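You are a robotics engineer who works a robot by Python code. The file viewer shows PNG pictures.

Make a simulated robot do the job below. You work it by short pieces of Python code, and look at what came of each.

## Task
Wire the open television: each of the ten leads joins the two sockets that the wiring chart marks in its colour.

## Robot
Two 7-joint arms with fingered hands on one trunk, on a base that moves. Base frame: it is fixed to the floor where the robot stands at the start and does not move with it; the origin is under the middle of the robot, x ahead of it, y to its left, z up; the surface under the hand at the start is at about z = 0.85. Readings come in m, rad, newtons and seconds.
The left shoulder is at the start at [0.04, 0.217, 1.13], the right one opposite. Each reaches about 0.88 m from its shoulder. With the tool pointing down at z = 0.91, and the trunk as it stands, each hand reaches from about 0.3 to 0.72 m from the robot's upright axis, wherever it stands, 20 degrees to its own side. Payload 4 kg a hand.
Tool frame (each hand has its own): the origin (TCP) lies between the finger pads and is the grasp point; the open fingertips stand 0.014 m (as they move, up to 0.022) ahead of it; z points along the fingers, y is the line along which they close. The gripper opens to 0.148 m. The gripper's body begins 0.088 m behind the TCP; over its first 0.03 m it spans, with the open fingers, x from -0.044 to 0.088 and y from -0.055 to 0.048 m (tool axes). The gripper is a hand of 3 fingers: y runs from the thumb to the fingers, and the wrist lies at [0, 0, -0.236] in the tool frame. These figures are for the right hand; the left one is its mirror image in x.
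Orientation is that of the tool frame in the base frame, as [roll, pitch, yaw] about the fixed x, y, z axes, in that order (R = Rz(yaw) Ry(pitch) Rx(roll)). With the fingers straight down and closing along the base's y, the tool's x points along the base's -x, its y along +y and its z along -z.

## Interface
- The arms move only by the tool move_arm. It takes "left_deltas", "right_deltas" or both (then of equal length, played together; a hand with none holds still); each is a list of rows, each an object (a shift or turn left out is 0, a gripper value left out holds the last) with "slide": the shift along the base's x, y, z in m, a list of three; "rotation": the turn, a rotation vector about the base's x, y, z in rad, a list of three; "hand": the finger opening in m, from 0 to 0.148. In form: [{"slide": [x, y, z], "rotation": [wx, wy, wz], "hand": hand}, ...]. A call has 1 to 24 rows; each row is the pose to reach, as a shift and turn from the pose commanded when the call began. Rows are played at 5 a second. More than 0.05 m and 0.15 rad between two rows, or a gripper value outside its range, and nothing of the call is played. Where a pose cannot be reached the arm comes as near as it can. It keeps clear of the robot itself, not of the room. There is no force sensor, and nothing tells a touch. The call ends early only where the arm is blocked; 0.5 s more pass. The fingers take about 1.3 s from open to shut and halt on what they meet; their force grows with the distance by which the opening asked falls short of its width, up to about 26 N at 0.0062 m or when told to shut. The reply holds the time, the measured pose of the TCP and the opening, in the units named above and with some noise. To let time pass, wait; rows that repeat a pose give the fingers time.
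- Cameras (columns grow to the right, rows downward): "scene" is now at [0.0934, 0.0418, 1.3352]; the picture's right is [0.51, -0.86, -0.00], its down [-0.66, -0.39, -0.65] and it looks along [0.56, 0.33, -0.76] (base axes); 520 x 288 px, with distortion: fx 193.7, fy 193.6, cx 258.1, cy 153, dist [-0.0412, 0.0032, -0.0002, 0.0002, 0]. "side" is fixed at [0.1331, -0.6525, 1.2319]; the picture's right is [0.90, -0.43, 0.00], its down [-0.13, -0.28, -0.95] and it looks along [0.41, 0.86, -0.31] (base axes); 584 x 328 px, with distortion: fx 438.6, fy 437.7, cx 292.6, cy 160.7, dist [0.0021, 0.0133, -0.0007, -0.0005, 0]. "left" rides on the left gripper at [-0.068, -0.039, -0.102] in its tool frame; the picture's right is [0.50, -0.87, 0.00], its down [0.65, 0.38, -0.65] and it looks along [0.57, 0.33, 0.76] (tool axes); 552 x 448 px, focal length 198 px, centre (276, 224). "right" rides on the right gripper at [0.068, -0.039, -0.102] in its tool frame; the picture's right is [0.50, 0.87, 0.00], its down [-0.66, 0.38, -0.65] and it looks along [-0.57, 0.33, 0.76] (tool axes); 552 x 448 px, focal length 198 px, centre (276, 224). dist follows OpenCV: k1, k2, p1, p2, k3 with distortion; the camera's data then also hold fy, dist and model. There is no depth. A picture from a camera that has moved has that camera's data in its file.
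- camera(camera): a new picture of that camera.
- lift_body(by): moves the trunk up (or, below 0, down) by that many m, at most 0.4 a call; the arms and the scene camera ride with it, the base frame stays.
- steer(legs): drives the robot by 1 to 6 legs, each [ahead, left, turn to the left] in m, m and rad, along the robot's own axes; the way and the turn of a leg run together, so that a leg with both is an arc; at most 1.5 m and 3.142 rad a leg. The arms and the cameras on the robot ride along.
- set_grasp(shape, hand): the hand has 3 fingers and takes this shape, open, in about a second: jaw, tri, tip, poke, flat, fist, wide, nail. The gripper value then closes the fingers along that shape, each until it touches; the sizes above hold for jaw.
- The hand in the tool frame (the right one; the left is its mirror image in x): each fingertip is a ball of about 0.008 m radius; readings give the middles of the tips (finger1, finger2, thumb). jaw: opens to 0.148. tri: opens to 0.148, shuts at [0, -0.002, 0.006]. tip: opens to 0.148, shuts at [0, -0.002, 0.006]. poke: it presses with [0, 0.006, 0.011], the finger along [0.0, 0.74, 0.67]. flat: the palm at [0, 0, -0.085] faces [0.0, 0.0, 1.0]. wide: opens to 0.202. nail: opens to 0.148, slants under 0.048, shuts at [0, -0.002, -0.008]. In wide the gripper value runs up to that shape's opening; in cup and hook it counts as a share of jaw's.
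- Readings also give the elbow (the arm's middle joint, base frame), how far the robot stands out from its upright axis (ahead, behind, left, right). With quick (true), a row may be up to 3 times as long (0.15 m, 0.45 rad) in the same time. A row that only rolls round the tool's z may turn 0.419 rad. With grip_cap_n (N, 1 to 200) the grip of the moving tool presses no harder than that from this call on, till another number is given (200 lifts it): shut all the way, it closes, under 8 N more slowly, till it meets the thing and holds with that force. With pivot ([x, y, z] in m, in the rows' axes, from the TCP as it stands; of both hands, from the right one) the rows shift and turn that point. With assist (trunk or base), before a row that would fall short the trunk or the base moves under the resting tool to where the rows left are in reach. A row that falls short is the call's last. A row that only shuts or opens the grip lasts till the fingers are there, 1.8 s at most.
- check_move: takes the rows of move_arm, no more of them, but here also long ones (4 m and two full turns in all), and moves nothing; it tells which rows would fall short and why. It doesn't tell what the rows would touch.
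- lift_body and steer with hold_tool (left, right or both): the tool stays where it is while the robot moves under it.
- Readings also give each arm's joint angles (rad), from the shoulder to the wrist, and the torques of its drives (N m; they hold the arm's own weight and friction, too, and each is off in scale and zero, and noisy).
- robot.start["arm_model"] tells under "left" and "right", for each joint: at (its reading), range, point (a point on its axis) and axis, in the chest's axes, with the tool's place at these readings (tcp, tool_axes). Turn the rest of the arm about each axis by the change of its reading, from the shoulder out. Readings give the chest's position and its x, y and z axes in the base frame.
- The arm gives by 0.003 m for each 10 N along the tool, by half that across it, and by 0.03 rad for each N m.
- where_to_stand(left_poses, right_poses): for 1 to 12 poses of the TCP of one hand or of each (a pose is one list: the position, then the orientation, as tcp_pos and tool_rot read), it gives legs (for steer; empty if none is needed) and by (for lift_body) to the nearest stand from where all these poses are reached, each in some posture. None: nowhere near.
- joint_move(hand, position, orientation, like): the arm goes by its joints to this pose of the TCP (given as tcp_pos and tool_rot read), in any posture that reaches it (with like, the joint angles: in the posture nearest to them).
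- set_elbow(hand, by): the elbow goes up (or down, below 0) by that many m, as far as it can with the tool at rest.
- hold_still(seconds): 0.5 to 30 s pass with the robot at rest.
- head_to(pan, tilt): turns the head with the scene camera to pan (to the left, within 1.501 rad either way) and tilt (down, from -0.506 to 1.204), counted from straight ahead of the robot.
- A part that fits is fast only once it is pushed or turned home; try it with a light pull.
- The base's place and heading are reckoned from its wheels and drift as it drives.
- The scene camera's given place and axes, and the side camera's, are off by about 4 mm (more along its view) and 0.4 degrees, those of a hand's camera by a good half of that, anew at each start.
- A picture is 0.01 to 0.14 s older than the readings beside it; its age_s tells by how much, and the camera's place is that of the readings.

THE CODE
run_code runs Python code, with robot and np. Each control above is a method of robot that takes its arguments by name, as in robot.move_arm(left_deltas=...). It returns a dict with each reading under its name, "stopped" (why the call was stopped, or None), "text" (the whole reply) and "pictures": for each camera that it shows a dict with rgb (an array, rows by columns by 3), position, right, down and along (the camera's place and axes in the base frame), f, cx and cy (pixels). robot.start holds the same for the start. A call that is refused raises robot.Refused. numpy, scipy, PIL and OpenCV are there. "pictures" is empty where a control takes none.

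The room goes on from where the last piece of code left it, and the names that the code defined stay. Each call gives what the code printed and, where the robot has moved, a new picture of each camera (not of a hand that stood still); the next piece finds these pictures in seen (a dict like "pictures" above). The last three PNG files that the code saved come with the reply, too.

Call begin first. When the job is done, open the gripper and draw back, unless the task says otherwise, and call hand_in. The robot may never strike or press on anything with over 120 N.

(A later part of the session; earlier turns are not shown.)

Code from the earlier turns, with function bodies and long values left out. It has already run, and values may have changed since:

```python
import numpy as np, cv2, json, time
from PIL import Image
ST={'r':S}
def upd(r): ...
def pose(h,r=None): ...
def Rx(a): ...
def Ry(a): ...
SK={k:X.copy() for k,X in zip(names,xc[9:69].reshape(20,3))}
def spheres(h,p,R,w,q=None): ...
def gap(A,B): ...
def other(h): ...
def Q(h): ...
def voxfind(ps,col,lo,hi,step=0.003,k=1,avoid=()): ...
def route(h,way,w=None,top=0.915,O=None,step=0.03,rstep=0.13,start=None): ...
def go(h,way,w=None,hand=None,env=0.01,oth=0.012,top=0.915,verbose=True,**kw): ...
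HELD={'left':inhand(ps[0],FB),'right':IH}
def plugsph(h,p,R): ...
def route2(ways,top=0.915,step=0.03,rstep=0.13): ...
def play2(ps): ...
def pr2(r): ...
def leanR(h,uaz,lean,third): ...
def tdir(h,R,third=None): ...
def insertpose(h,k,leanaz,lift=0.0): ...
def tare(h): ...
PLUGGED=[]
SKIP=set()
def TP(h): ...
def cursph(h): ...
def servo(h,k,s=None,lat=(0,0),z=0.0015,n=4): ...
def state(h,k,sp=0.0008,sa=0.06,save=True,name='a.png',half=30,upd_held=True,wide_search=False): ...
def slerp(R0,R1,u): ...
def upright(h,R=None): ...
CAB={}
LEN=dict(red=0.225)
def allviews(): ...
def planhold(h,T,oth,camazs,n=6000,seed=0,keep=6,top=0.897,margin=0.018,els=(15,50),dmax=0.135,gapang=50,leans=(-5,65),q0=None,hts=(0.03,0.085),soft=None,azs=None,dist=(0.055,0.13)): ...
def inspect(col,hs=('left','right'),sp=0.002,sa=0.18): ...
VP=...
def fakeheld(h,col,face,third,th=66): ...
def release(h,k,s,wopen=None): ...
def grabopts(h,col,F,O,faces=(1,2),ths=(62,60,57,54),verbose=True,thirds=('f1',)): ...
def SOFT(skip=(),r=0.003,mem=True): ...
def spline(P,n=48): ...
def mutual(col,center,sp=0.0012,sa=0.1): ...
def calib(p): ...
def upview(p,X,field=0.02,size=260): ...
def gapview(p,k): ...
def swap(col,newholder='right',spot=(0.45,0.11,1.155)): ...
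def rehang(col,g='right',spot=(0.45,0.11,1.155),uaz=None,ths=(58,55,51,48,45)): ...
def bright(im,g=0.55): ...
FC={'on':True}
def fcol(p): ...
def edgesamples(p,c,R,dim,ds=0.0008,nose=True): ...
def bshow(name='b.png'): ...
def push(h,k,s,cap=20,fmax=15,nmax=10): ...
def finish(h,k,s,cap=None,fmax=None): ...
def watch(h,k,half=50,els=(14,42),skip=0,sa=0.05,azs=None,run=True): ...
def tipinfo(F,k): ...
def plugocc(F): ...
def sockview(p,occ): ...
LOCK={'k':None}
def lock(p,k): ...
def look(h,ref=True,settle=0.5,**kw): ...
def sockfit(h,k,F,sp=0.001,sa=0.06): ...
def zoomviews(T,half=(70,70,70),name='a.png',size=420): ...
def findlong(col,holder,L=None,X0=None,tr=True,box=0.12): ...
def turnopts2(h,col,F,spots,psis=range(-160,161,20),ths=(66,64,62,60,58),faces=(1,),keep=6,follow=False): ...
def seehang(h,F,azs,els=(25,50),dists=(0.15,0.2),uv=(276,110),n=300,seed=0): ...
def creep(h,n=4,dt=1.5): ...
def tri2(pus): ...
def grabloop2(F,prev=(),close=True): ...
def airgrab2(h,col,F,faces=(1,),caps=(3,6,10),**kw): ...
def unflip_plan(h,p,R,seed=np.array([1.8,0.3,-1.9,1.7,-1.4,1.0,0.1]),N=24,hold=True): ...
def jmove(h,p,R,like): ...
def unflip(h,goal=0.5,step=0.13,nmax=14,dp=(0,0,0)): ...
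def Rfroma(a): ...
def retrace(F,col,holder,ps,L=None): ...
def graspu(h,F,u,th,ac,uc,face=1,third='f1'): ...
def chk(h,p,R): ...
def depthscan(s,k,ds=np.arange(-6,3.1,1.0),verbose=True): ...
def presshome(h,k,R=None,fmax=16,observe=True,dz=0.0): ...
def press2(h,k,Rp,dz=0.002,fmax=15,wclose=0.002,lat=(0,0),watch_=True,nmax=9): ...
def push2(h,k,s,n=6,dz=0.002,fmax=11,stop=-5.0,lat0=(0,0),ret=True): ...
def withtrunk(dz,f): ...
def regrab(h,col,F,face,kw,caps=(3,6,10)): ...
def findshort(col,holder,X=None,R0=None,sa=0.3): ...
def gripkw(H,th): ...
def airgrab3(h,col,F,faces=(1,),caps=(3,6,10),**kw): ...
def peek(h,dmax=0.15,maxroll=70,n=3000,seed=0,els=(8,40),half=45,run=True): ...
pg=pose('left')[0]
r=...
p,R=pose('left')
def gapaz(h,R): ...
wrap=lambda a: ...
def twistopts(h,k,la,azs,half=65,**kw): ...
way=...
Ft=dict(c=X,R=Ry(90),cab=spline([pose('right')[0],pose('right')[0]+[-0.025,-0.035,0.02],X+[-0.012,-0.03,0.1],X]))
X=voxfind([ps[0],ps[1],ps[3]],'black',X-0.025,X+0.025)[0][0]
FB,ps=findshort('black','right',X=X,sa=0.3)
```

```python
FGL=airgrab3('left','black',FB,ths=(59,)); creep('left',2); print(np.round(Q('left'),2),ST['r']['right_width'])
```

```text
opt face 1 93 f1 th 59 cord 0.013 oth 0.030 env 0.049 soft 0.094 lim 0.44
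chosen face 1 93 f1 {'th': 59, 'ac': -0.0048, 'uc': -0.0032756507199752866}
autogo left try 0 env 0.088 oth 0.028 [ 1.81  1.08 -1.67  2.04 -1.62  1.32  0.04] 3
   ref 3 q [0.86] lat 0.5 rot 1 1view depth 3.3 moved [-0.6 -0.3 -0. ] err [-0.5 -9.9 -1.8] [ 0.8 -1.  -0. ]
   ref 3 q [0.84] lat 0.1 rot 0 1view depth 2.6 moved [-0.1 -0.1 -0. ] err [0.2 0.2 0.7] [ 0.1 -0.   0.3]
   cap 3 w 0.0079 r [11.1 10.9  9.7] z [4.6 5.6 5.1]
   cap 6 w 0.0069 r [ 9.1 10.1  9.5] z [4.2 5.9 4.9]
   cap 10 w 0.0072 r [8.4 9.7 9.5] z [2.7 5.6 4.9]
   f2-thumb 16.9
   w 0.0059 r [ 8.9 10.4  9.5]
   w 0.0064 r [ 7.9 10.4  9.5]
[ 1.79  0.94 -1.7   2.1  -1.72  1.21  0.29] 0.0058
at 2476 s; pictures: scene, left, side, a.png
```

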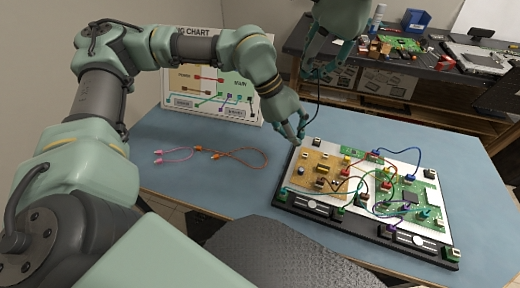

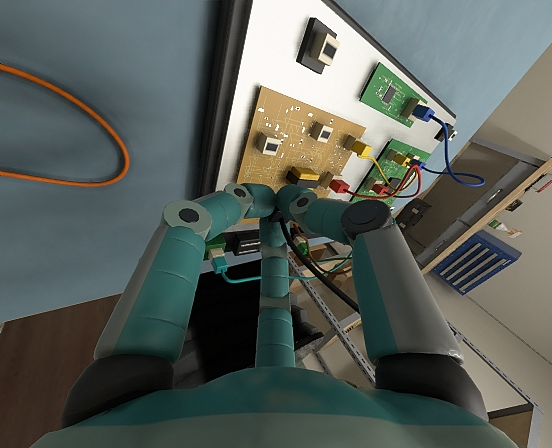

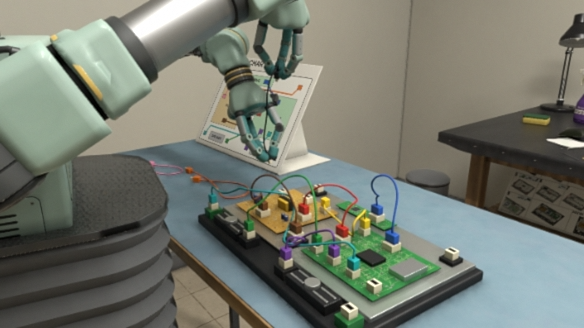

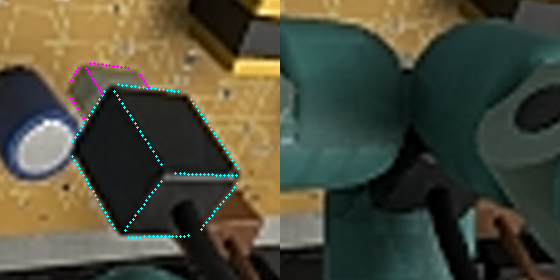

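```python
OA=twistopts('right','blackA',-81,(130,178),els=(15,42),dmax=0.118,dist=(0.05,0.115),hts=(0.025,0.09),gapang=65,leans=(-5,65),keep=8,q0=np.array([1.5,0,-1.6,1.7,-2.2,1.5,1.2]))
```

```text
blackA right True [ 1.82  0.97 -1.87  1.9  -1.74  1.53 -0.26] gap 99
    0.139 [ 0.354  -0.2241  0.9243] [ 1.51 -0.03 -1.61  2.07 -2.66  1.36  1.47] {'camaz': 117, 'el': 33, 'dist': 0.167, 'az': 169, 'uaz': 113, 'lean': 42, 'roll': 16, 'uv': [346.0, 55.0], 'pen': 0.0} twist 4
    0.141 [ 0.3505 -0.2249  0.9302] [ 1.51 -0.03 -1.61  2.09 -2.68  1.37  1.48] {'camaz': 118, 'el': 34, 'dist': 0.17, 'az': 170, 'uaz': 113, 'lean': 43, 'roll': 16, 'uv': [339.0, 44.0], 'pen': 0.0} twist 1
    0.141 [ 0.346  -0.2379  0.9244] [ 1.46 -0.08 -1.58  2.06 -2.73  1.46  1.8 ] {'camaz': 126, 'el': 25, 'dist': 0.171, 'az': 177, 'uaz': 114, 'lean': 42, 'roll': -5, 'uv': [387.0, 70.0], 'pen': 0.0} twist 16
    0.141 [ 0.3519 -0.2267  0.9371] [ 1.5  -0.03 -1.53  2.03 -2.53  1.38  1.49] {'camaz': 117, 'el': 34, 'dist': 0.171, 'az': 171, 'uaz': 108, 'lean': 40, 'roll': 3, 'uv': [356.0, 51.0], 'pen': 0.0} twist 11
    0.144 [ 0.3432 -0.2297  0.9291] [ 1.63 -0.15 -1.63  2.02 -2.58  1.49  1.49] {'camaz': 126, 'el': 39, 'dist': 0.176, 'az': 173, 'uaz': 122, 'lean': 36, 'roll': 23, 'uv': [350.0, 43.0], 'pen': 0.0} twist -3
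    0.144 [ 0.3481 -0.2194  0.925 ] [ 1.54 -0.09 -1.53  1.94 -2.39  1.49  1.48] {'camaz': 119, 'el': 34, 'dist': 0.175, 'az': 168, 'uaz': 108, 'lean': 30, 'roll': -2, 'uv': [397.0, 87.0], 'pen': 0.0} twist 24
    0.146 [ 0.3467 -0.2358  0.9307] [ 1.6  -0.15 -1.66  2.07 -2.76  1.52  1.66] {'camaz': 127, 'el': 35, 'dist': 0.177, 'az': 176, 'uaz': 124, 'lean': 42, 'roll': 19, 'uv': [339.0, 50.0], 'pen': 0.0} twist -4
    0.146 [ 0.3478 -0.2156  0.9284] [ 1.54 -0.04 -1.6   2.09 -2.63  1.41  1.51] {'camaz': 118, 'el': 32, 'dist': 0.179, 'az': 166, 'uaz': 114, 'lean': 40, 'roll': 14, 'uv': [358.0, 61.0], 'pen': 0.0} twist 14
at 2476 s; pictures: none, as the robot has not moved
```

```python
pI,RI,V=OA; c=V[5]; pL,RL=pose('left'); rel=pI+[0,0,0.013]-c[1]; print(rel)
L1=np.array([0.445,0.145,1.0]); L2=np.array([0.43,0.145,1.04]); L3=np.array([0.41,0.145,1.07])
W={'left':[(L1,RL),(L2,slerp(RL,c[2],0.5)),(L3,c[2])],
   'right':[(L1+[0.055,-0.005,0.125],Rx(18)@leanR('right',15,0,'f1')),(L2+[0.085,-0.02,0.07],Rx(18)@leanR('right',-35,0,'f1')),(L3+rel+[-0.003,0,0.005],RI)]}
r=route2(W,step=0.008,rstep=0.07); pr2(r); print(len(r['ps']['left']))
def play2s(ps,n=6,wmin=0.002):
    N=len(ps['left'])
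    for i in range(0,N,n):
        play2({h:ps[h][i:i+n] for h in ps}); rr={h:np.round(np.hypot(*TP(h)[:,:2].T)*1000,1).tolist() for h in ps}; print(i+n,ST['r']['left_width'],ST['r']['right_width'],rr)
        if any(HELD[h] is not None and ST['r'][h+'_width']<wmin for h in ps): raise RuntimeError('grip lost')
```

```text
[ 0.1075 -0.0304 -0.0008]
route2 True None {'left': np.float64(0.043), 'right': np.float64(0.145)} oth 0.020 dist 0.167 {'left': [2.01, 0.98, -1.58, 2.17, -1.56, 1.42, 0.65], 'right': [2.01, -0.03, -1.73, 1.1, -1.5, 1.73, -0.11]}
34
at 2476 s; pictures: none, as the robot has not moved
```

```python
play2s(r['ps']); inspect('black',hs=('right',),sp=0.0015,sa=0.12)
```

```text
6 0.0064 0.0058 {'left': [7.9, 10.4, 9.5], 'right': [8.5, 15.0, 10.6]}
12 0.0071 0.0058 {'left': [8.9, 10.4, 9.5], 'right': [8.5, 15.0, 10.6]}
18 0.0074 0.0057 {'left': [8.9, 10.4, 9.4], 'right': [8.5, 15.0, 10.6]}
24 0.0076 0.0057 {'left': [8.9, 9.4, 8.2], 'right': [8.5, 15.0, 10.6]}
30 0.0071 0.0057 {'left': [8.6, 9.4, 8.2], 'right': [8.5, 15.0, 10.6]}
36 0.0071 0.0055 {'left': [8.6, 9.4, 8.2], 'right': [8.5, 15.0, 10.6]}
right q [0.78 0.57] [92, 23] [91. 91. 91.] tips [[-2.8, 13.4, -1.7], [-5.2, -1.1, 11.8], [-4.6, 0.5, -11.5]] theta 76 moved [0.3 2.5 1.8] [-0.9 -0.1  1.2]
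at 2488 s; pictures: scene, right, left, side, a.png
```

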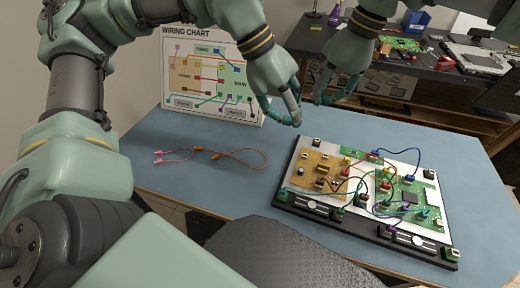

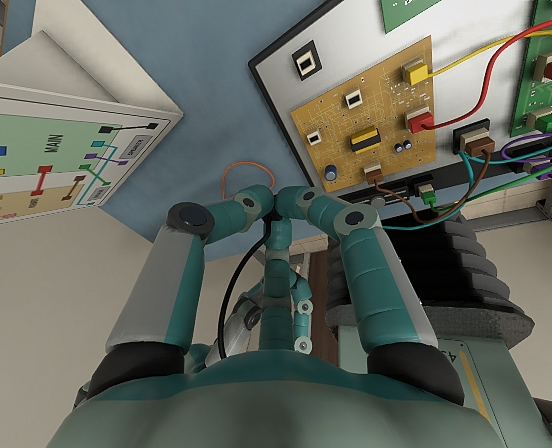

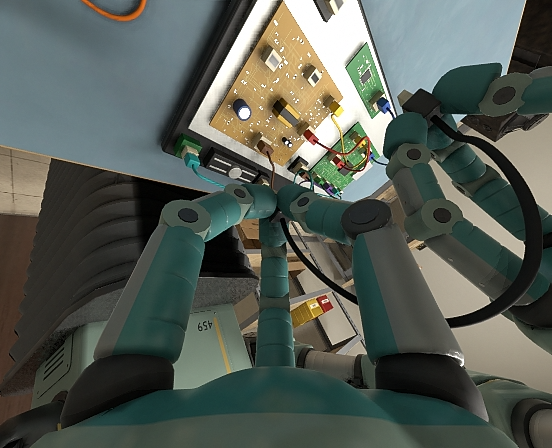

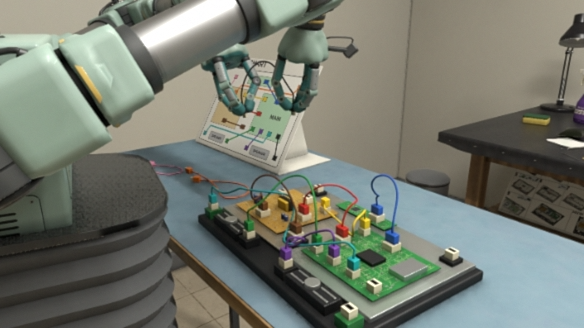

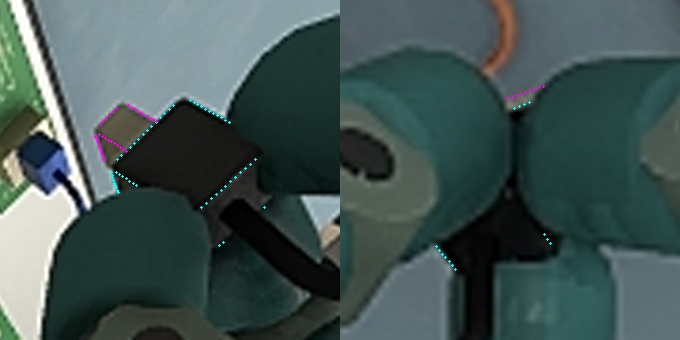

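```python
LOCK['k']='blackA'; pI,RI,yd=insertpose('right','blackA',-81); gR=pI+[0,0,0.014]; gL=c[1]+[0,0,0.002]
W={'left':[(np.array([0.37,-0.10,1.08]),c[2]),(gL+[0,0,0.13],c[2]),(gL+[0,0,0.04],c[2]),(gL,c[2])],'right':[(np.array([0.37,-0.10,1.08])+gR-gL,RI),(gR+[0,0,0.13],RI),(gR+[0,0,0.04],RI),(gR,RI)]}
r=route2(W,top=0.896,step=0.016,rstep=0.07); pr2(r); sf=SOFT()
print('soft',min(gap(np.vstack([spheres(h,p,R,TP(h)),plugsph(h,p,R)]),sf) for h in W for p,R in r['ps'][h])); assert r['ok'] and r['oth']>0.012
play2s(r['ps'],n=12); tare('right'); print(np.round(Q('left'),2),np.round(Q('right'),2))
s=state('right','blackA',sp=0.0012,sa=0.05,wide_search=True)
```

```text
route2 True None {'left': np.float64(0.021), 'right': np.float64(0.017)} oth 0.026 dist 0.113 {'left': [1.8, -0.11, -1.76, 1.94, -2.16, 1.1, 1.74], 'right': [1.88, 0.97, -1.92, 1.89, -1.68, 1.51, -0.27]}
soft 0.025932091975033378
12 0.0071 0.0056 {'left': [8.6, 9.4, 8.2], 'right': [8.5, 15.0, 10.6]}
24 0.0071 0.0056 {'left': [8.6, 9.4, 8.2], 'right': [8.5, 15.0, 10.6]}
36 0.0071 0.0056 {'left': [8.6, 9.4, 8.2], 'right': [8.5, 15.0, 10.6]}
[ 1.81 -0.1  -1.77  1.94 -2.15  1.09  1.74] [ 1.88  0.96 -1.89  1.91 -1.7   1.52 -0.24]
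tip [-0.1  3.1  8.3] tilt [0.3 0.1] yaw 0.6 q [0.73 0.7 ] [97, 20] ref 12 10 slip [-0.5  0.2 -0.4] [ 0.1 -0.1  0.7] tz 34.0 F [-0.1 -0.2  0.7]
at 2500 s; pictures: scene, right, left, side, a.png
```

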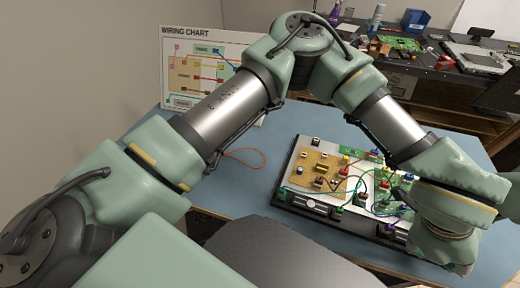

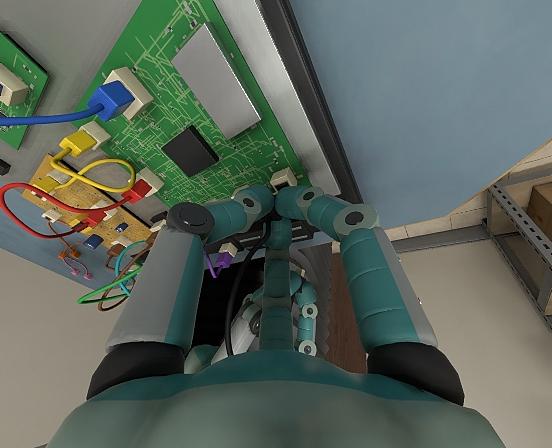

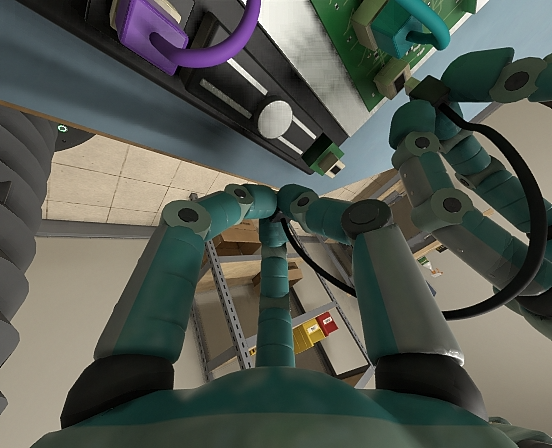

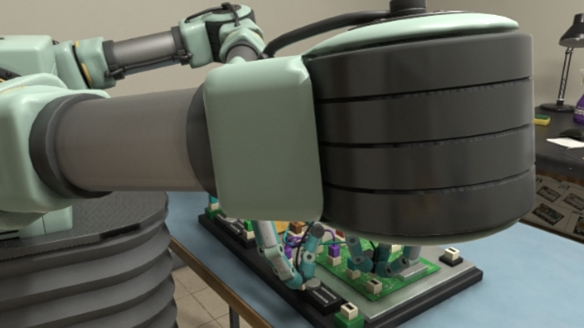

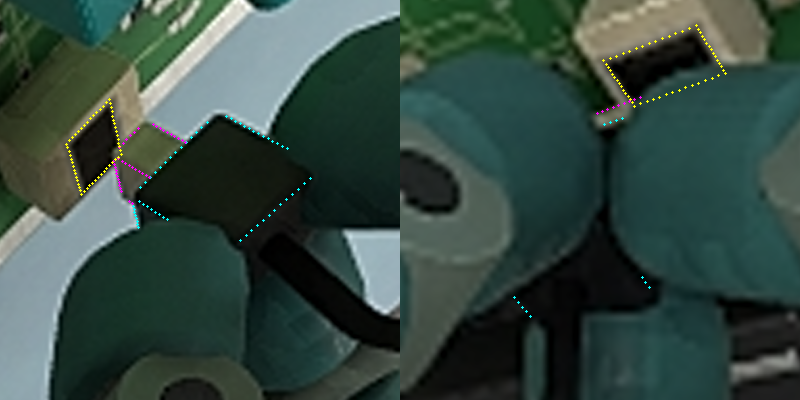

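```python
s=servo('right','blackA',s); Image.fromarray(upview(s['o'],SK['blackA']+[0,0,0.007],0.018,500)).save('a.png')
```

```text
tip [ 0.6 -0.8  2.6] tilt [-0.4  0.6] yaw 0.6 q [0.76 0.86] [95, 22] ref 11 10 slip [ 0.5 -0.6  0.6] [0.4 0.8 0. ] tz 27.6 F [-0.  -0.2 -0.3]
tip [-0.1 -0.5  1.1] tilt [0.1 0.9] yaw 0.2 q [0.71 0.95] [96, 20] ref 11 10 slip [-0.2  0.1 -0.1] [ 0.4 -0.4 -0.4] tz 26.3 F [0.1 0.  0.8]
[[-3.2, 12.5, -2.1], [-5.0, -1.5, 11.6], [-4.5, 0.3, -11.7]]
at 2504 s; pictures: scene, right, side, b.png, a.png
```

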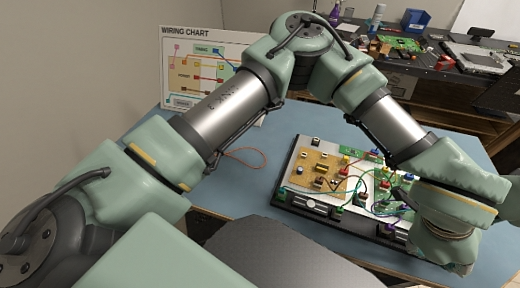

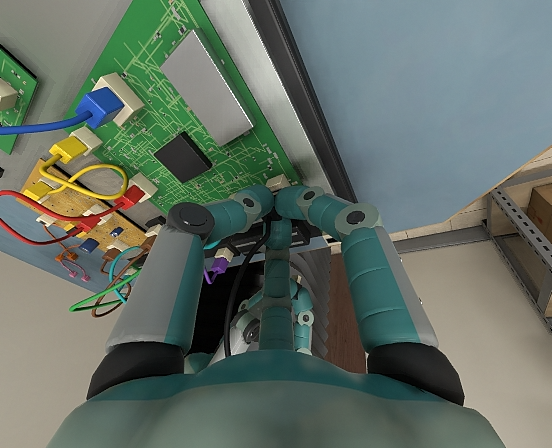

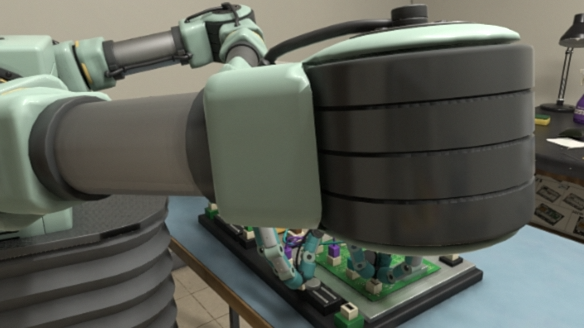

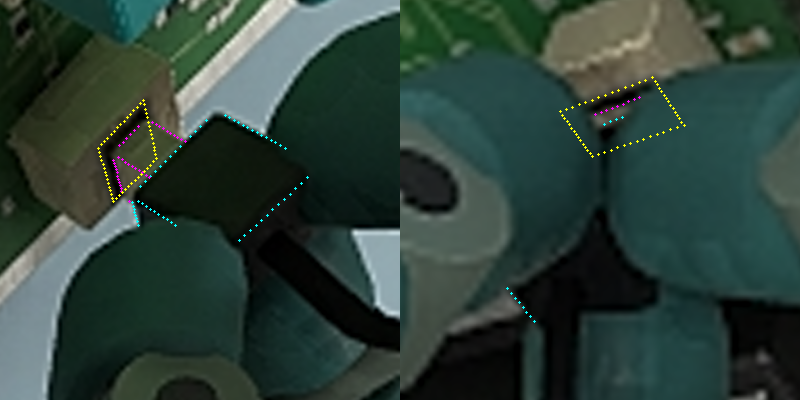

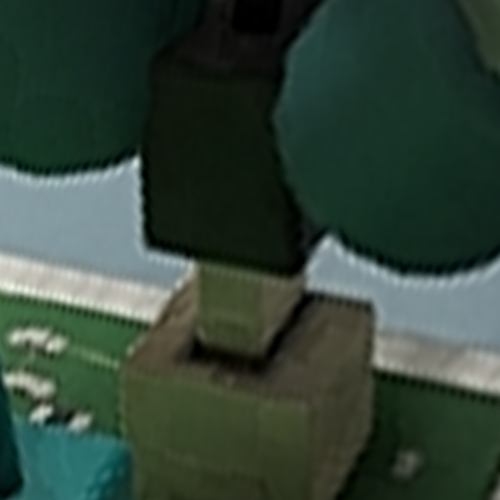

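```python
tare('right'); s=push2('right','blackA',s,n=7,stop=-6.3,fmax=12,lat0=(0,0.0003))
```

```text
tip [-0. -0. -0.] tilt [1.5 1.2] yaw 0.2 q [0.74 0.86] [77, 14] ref 11 10 slip [ 0.2 -0.   0.3] [ 0.4 -1.4 -0. ] tz 24.8 F [1.7 0.2 1.2]
tip [ 0.5  0.2 -1.5] tilt [1.6 2.4] yaw 2.0 q [0.77 0.71] [73, 21] ref 11 10 slip [ 0.7 -0.1  0.4] [1.  0.2 1.8] tz 23.0 F [ 0.6 -0.5  3.6]
tip [ 0.1  0.7 -2. ] tilt [0.5 1.3] yaw 1.9 q [0.71 0.65] [70, 17] ref 11 10 slip [-0.4  0.1 -0.1] [-0.2  0.9 -0.1] tz 22.6 F [ 1.2 -0.5  5.9]
tip [ 0.1  0.7 -3.3] tilt [0.8 0.9] yaw 1.5 q [0.68 0.85] [71, 13] ref 11 10 slip [-0.  -0.1  0.1] [-0.3 -0.2 -0.5] tz 21.1 F [ 1.1 -1.1  9.2]
tip [ 0.1  0.4 -3.7] tilt [0.1 0.9] yaw 0.7 q [0.62 0.74] [66, 19] ref 11 10 slip [-0.3  0.3  0. ] [-0.2  0.6 -0.7] tz 20.6 F [ 0.8 -0.8 11.5]
tip [ 0.2  1.  -6.7] tilt [2.6 2.3] yaw -1.2 q [0.59 0.86] [69, 14] ref 11 10 slip [-0.1 -0.3  0.4] [ 2.  -2.1 -2. ] tz 17.3 F [ 1.1 -1.3  9.1]
[[-2.3, 12.9, -2.2], [-4.2, -1.5, 11.5], [-2.8, -0.3, -11.8]]
at 2516 s; pictures: scene, right, side, a.png
```

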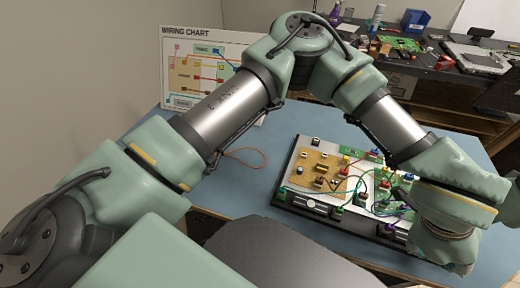

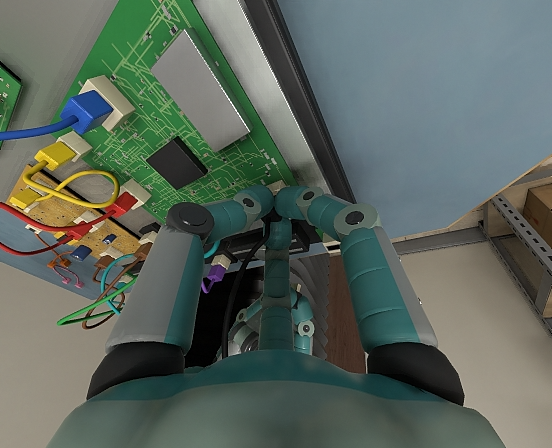

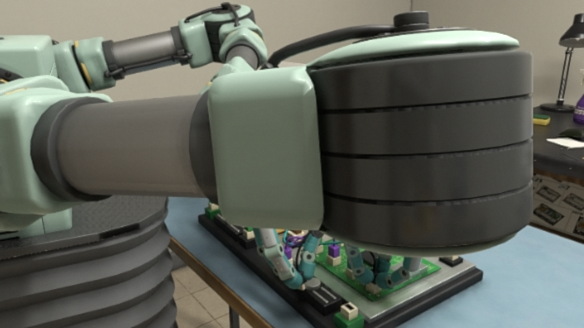

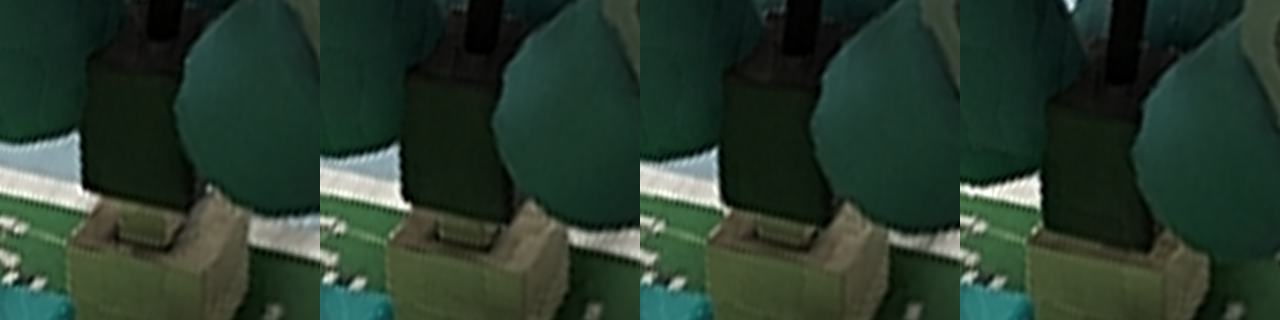

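```python
s=push2('right','blackA',s,n=2,stop=-8.0,fmax=13)
F=release('right','blackA',s); print(ST['r']['left_width'])
press2('right','blackA',upright('right'),dz=0.001); print(ST['r']['left_width'])
```

```text
tip [-0.5  1.5 -8.7] tilt [-0.1  2.1] yaw -0.5 q [0.68 0.91] [41, 11] ref 11 10 slip [-0.2  0.6 -0.6] [0.7 1.5 0.8] tz 16.0 F [ 0.9 -1.4 11.8]
[[-3.3, 13.5, -2.1], [-4.6, -1.1, 11.4], [-3.7, 0.4, -11.9]]
unload F [ 2.3 -0.5]
blackA tip [ 0.02  0.42 -8.21] tilt [ 0.1 -0.3] q [0.76 0.58] ref [11, 11]
0.0059
  fine [[-0.7, 0.2, -1.3], [0.8, 0.3, -0.5]] [-0.1  0.5 -0.2]
lock [ 0.0004 -0.0002  0.0001]
press (F,tz) [(4.7, 32.3), (11.3, 31.5), (19.8, 31.6)] [3.5 4.9 5.2] F [-1.1  0.1 19.8]
unload [3.5, 0.3]
0.007
at 2535 s; pictures: scene, right, side, a.png
```

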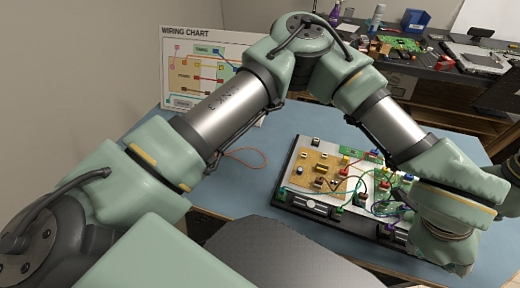

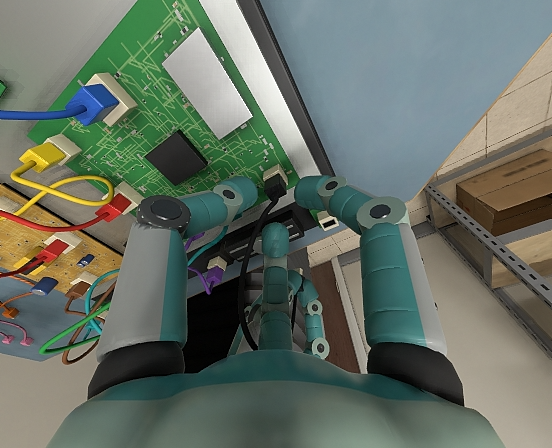

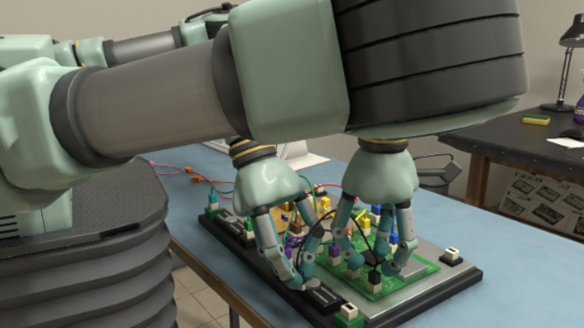

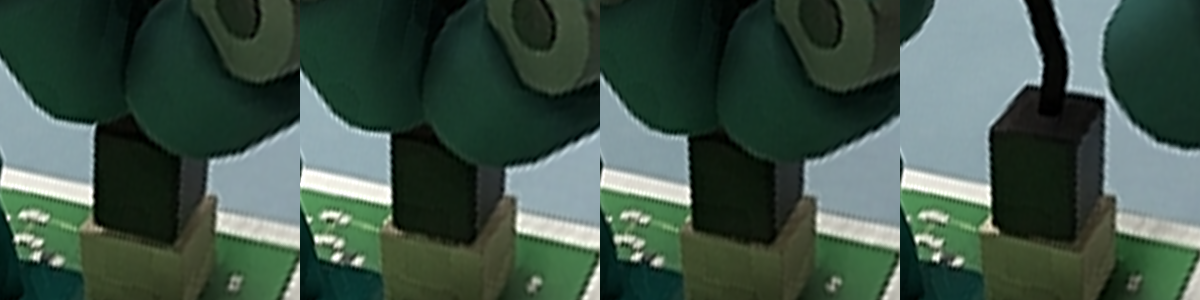

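```python
import inspect as _insp
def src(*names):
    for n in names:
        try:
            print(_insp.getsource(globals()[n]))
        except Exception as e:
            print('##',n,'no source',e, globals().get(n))
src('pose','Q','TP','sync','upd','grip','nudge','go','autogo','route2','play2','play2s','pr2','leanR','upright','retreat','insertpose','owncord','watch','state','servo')
```

```text
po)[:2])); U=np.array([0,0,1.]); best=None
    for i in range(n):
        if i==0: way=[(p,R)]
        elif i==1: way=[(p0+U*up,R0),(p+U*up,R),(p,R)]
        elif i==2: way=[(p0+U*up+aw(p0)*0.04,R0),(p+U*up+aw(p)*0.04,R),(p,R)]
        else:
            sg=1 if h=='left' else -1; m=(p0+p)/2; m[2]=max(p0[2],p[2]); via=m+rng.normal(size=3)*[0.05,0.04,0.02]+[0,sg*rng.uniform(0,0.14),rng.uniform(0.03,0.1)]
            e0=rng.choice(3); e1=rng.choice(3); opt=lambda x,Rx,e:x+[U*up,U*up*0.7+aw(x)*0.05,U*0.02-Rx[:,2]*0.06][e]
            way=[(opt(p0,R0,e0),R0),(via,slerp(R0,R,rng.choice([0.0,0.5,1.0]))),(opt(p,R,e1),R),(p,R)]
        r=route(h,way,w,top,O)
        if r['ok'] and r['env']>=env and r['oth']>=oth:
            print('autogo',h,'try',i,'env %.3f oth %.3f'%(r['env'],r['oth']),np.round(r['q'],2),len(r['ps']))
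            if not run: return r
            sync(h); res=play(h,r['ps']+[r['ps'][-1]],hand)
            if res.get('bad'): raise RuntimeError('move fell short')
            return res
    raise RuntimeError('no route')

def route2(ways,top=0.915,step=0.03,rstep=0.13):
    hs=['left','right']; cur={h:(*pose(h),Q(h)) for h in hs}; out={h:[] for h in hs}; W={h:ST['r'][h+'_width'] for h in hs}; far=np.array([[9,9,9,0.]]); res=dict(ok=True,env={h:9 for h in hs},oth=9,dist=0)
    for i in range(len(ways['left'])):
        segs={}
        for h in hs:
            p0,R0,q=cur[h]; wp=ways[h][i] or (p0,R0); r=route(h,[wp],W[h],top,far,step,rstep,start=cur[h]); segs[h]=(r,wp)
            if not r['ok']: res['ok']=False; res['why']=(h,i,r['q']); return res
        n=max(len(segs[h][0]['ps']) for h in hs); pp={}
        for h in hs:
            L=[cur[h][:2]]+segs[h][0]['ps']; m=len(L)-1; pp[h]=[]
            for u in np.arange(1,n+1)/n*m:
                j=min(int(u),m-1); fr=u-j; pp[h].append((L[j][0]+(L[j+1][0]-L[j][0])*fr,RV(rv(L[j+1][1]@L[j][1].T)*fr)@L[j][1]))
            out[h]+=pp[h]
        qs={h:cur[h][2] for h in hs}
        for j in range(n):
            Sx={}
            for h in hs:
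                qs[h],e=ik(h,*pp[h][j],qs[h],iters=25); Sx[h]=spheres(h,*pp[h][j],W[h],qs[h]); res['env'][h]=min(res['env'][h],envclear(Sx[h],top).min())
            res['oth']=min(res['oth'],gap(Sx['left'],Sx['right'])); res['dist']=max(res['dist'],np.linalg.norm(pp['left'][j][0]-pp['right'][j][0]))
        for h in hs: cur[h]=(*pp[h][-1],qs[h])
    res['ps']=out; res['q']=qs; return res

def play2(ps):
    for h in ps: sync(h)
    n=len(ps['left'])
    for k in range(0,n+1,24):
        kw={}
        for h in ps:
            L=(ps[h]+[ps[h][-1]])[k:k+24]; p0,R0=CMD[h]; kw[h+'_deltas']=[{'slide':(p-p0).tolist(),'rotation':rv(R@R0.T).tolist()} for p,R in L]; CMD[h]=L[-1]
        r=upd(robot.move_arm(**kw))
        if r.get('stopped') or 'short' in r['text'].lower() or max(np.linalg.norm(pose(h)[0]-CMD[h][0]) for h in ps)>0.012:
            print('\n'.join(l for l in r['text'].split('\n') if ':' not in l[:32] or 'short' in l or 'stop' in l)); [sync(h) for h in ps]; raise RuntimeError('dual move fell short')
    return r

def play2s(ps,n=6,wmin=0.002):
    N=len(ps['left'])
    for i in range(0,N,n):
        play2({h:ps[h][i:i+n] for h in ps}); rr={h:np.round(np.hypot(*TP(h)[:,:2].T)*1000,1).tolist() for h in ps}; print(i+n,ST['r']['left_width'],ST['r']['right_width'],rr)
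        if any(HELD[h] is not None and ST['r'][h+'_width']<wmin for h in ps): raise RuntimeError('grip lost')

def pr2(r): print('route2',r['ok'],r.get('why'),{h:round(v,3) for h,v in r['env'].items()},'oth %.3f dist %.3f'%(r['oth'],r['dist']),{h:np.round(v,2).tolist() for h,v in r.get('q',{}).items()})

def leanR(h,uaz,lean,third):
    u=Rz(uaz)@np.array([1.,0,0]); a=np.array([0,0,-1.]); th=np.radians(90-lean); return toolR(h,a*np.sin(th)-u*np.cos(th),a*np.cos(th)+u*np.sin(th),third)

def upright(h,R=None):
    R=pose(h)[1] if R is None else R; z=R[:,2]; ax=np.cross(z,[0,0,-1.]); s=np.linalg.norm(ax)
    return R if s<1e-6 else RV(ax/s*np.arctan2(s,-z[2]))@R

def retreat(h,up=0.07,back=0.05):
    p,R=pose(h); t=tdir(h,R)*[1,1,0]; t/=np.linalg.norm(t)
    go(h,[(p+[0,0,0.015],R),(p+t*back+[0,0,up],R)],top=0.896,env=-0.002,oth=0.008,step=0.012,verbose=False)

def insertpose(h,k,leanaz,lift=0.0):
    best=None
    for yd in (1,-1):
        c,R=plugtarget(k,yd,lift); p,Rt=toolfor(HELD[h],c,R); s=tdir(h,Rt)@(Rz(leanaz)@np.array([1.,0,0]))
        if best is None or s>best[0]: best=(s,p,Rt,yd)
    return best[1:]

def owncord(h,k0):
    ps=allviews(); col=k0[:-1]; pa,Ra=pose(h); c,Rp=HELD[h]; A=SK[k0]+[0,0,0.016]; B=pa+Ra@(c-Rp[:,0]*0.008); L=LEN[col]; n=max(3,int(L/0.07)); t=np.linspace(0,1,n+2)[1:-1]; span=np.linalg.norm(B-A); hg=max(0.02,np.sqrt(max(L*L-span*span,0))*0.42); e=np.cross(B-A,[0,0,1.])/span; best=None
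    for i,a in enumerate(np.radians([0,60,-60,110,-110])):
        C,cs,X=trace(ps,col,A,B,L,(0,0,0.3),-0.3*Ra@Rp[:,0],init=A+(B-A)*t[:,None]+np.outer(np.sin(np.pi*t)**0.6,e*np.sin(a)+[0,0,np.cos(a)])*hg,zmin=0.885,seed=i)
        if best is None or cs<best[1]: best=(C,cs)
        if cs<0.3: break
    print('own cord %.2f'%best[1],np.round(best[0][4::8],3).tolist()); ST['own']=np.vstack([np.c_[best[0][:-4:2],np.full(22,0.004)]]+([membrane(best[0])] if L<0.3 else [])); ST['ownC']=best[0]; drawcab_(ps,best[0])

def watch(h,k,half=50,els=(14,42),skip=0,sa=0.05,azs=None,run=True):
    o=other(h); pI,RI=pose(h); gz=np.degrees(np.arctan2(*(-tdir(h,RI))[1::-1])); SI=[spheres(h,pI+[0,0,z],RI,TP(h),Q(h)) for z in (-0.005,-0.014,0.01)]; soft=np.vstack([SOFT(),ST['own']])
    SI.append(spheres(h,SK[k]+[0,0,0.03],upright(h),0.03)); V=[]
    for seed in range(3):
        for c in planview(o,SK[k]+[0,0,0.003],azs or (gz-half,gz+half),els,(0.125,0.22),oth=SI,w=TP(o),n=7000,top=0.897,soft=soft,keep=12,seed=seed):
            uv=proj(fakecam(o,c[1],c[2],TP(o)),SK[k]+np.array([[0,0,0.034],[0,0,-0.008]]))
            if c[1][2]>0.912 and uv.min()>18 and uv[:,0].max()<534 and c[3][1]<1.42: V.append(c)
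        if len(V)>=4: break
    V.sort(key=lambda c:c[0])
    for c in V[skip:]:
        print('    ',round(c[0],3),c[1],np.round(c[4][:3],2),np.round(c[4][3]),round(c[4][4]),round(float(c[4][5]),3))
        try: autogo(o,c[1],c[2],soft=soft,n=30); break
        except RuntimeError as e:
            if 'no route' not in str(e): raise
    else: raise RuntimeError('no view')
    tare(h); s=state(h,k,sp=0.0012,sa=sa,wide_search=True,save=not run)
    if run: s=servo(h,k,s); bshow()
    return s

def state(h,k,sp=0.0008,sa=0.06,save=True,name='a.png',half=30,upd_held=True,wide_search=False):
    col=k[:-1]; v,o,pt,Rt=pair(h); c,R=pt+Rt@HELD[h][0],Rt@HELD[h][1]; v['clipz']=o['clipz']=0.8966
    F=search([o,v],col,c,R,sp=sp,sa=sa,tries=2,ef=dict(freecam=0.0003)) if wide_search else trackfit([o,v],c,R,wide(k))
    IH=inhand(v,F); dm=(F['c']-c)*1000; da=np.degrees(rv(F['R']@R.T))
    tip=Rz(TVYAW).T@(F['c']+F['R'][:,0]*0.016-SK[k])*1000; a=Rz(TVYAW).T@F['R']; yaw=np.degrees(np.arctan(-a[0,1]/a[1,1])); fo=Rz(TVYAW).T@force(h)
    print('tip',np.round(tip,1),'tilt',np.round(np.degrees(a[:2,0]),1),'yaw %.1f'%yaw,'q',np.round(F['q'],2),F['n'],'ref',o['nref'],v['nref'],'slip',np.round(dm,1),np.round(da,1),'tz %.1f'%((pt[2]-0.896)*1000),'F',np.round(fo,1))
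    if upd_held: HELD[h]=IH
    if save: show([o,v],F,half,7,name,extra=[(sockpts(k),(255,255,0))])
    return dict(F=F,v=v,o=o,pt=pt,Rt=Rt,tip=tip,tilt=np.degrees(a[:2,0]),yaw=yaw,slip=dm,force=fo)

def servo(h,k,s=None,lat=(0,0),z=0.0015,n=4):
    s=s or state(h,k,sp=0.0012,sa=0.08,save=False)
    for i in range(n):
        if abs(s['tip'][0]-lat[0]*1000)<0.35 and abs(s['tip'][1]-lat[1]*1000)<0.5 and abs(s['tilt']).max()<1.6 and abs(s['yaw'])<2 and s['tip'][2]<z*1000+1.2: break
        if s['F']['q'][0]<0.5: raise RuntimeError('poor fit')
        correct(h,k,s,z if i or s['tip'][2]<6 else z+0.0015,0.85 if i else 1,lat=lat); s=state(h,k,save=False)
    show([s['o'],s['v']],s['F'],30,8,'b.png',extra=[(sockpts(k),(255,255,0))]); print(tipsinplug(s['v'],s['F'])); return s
at 2535 s; pictures: none, as the robot has not moved
```

```python
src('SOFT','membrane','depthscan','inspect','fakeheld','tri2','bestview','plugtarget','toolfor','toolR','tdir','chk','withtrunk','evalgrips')
for h in ('left','right'): print(h,pose(h)[0],np.round(Q(h),2),ST['r'][h+'_width'],HELD[h] is not None)
print(LOCK,FC,PLUGGED,SKIP,list(CAB),LEN)
```

```text
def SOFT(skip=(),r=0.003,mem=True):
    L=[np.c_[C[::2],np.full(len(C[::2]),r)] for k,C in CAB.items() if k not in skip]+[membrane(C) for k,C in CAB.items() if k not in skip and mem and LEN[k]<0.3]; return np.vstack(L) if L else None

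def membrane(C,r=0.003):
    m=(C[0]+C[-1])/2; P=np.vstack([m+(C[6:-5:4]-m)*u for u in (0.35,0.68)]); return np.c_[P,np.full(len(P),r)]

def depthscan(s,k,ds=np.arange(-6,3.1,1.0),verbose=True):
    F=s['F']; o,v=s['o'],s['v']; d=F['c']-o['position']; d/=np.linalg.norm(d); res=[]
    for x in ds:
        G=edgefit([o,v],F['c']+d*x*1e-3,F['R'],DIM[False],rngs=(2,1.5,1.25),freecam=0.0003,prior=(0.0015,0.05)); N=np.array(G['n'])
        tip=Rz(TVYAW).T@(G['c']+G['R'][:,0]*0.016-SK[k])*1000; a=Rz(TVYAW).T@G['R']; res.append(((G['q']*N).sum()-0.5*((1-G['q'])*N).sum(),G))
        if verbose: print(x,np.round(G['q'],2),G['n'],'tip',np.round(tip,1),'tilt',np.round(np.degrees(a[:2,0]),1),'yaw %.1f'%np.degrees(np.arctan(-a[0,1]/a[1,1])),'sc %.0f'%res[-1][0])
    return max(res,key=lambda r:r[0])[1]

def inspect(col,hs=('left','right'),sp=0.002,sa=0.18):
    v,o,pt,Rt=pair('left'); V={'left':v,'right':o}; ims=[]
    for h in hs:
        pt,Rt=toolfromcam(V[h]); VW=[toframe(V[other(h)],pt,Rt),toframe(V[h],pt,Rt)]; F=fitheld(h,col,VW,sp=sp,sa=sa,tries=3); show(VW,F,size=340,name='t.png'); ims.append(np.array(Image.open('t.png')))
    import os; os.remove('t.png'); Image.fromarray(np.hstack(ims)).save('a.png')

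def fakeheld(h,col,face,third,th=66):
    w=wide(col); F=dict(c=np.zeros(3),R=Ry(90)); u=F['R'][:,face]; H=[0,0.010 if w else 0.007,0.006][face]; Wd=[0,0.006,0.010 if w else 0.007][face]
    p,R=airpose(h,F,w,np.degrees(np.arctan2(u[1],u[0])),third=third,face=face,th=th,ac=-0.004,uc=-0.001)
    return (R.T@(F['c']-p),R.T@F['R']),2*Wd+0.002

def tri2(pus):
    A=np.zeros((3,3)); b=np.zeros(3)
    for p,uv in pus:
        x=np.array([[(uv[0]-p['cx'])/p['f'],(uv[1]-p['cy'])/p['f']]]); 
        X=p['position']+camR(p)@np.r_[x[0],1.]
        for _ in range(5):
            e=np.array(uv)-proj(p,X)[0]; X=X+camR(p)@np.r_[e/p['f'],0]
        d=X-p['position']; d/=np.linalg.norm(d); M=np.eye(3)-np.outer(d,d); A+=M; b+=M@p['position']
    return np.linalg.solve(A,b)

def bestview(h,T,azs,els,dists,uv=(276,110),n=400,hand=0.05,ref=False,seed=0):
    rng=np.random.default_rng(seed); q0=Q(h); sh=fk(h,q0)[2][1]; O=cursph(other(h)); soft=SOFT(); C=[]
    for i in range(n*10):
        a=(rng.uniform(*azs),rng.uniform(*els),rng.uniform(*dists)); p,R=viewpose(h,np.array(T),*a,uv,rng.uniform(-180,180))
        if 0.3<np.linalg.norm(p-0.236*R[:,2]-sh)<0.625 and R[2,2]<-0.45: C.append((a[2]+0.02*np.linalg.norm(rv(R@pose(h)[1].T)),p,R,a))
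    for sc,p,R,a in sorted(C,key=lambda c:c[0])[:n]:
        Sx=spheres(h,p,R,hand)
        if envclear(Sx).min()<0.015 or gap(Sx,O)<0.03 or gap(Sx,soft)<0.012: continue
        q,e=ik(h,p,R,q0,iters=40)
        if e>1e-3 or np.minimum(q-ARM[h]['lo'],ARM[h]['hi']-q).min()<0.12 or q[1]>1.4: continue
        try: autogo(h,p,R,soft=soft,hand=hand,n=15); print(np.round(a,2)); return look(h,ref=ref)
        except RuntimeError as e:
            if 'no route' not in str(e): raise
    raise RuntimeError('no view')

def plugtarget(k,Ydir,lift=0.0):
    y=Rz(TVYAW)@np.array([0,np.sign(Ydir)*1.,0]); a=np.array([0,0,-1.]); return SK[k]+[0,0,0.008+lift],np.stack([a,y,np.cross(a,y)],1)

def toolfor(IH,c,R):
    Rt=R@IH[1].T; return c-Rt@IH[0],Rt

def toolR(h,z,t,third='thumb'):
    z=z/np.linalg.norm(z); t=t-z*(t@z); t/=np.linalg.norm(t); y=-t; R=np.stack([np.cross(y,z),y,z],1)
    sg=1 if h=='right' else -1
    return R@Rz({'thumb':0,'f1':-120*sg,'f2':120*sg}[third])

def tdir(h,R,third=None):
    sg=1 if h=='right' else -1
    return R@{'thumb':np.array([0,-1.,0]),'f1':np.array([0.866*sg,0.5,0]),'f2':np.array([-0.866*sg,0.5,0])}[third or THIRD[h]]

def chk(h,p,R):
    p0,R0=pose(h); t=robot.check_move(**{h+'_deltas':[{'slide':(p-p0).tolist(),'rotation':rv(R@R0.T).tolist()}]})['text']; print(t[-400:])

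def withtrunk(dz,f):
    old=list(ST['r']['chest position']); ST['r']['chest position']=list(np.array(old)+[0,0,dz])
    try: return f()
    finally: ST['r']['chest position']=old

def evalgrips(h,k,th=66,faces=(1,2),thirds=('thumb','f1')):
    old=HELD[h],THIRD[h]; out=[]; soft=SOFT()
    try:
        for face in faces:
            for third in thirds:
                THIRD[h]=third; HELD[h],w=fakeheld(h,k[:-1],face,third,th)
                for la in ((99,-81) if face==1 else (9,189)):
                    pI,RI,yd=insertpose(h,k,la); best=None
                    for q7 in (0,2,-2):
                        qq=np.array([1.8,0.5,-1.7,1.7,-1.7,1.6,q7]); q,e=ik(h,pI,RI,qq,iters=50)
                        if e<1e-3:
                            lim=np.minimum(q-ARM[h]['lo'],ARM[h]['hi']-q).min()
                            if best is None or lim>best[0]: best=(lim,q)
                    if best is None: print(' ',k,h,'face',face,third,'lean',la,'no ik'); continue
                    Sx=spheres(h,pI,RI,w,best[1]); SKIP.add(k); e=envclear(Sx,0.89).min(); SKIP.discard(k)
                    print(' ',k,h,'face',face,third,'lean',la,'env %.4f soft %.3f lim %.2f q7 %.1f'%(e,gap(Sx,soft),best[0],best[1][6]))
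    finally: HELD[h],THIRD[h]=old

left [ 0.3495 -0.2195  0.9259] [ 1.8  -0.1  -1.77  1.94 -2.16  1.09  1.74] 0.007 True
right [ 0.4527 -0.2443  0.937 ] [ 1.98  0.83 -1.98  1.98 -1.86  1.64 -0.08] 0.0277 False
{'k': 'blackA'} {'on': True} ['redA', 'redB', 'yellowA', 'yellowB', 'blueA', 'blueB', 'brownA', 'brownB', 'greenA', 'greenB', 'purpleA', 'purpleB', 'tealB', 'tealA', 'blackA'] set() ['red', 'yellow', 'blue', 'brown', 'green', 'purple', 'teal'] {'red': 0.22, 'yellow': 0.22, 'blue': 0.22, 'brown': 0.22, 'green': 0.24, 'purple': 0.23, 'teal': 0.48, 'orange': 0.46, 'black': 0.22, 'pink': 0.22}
at 2535 s; pictures: none, as the robot has not moved
```

```python
ps=allviews()
def montage(ps,name='a.png'):
    ims=[cv2.resize(np.ascontiguousarray(p['rgb']),(760,int(760*p['rgb'].shape[0]/p['rgb'].shape[1])),interpolation=cv2.INTER_CUBIC) for p in ps]
    top=np.hstack(ims[:2]); H=max(i.shape[0] for i in ims[2:]); bot=np.hstack([np.pad(i,((0,H-i.shape[0]),(0,0),(0,0))) for i in ims[2:]])
    Image.fromarray(np.vstack([top,bot])).save(name)
montage(ps)
print(SK['blackA'],SK['blackB'])
print(pose('right')[0]+(pose('right')[1]@TP('right').T).T)
```

```text
[ 0.4545 -0.2428  0.896 ] [ 0.3956 -0.2737  0.896 ]
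[[ 0.4565 -0.2665  0.9316]
 [ 0.4316 -0.2359  0.9315]
 [ 0.4694 -0.2302  0.9312]]
at 2535 s; pictures: scene, side, a.png
```

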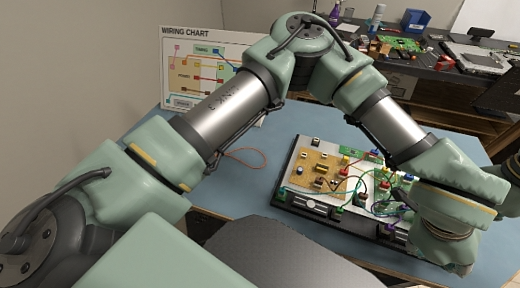

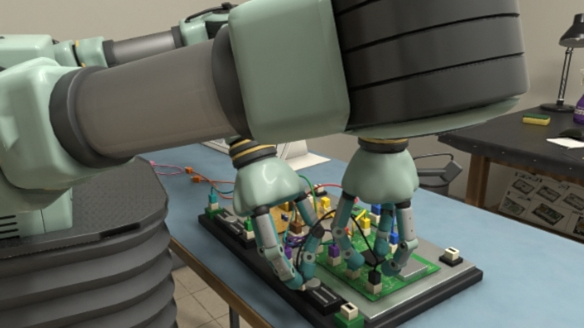

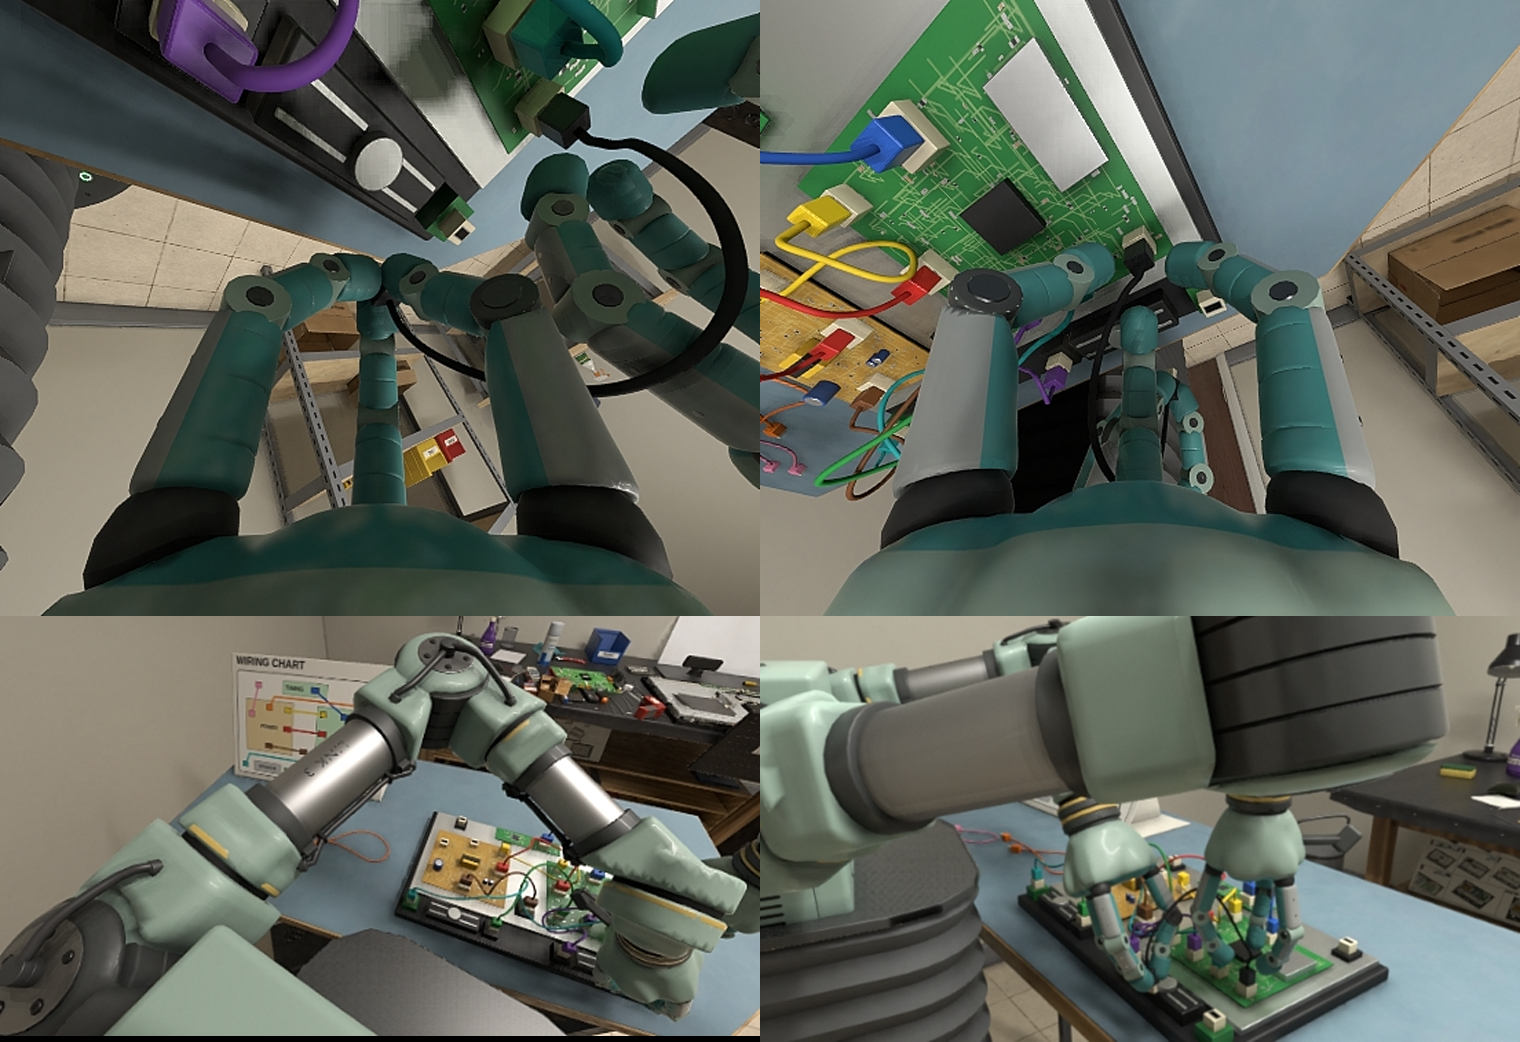

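```python
p,R=pose('right')
go('right',[(p+[0.005,-0.04,0.012],R),(p+[0.02,-0.08,0.05],R)],top=0.896,env=-0.002,oth=0.003,step=0.012)
ps=allviews(); montage(ps); print(ST['r']['left_width'],np.round(np.hypot(*TP('left')[:,:2].T)*1000,1))
```

```text
route right ok True env 0.017 oth 0.018 lim 0.51 [ 2.13  0.94 -2.06  1.81 -1.82  1.78 -0.44] 9
0.007 [ 8.2 10.   8.2]
at 2538 s; pictures: scene, right, side, a.png
```

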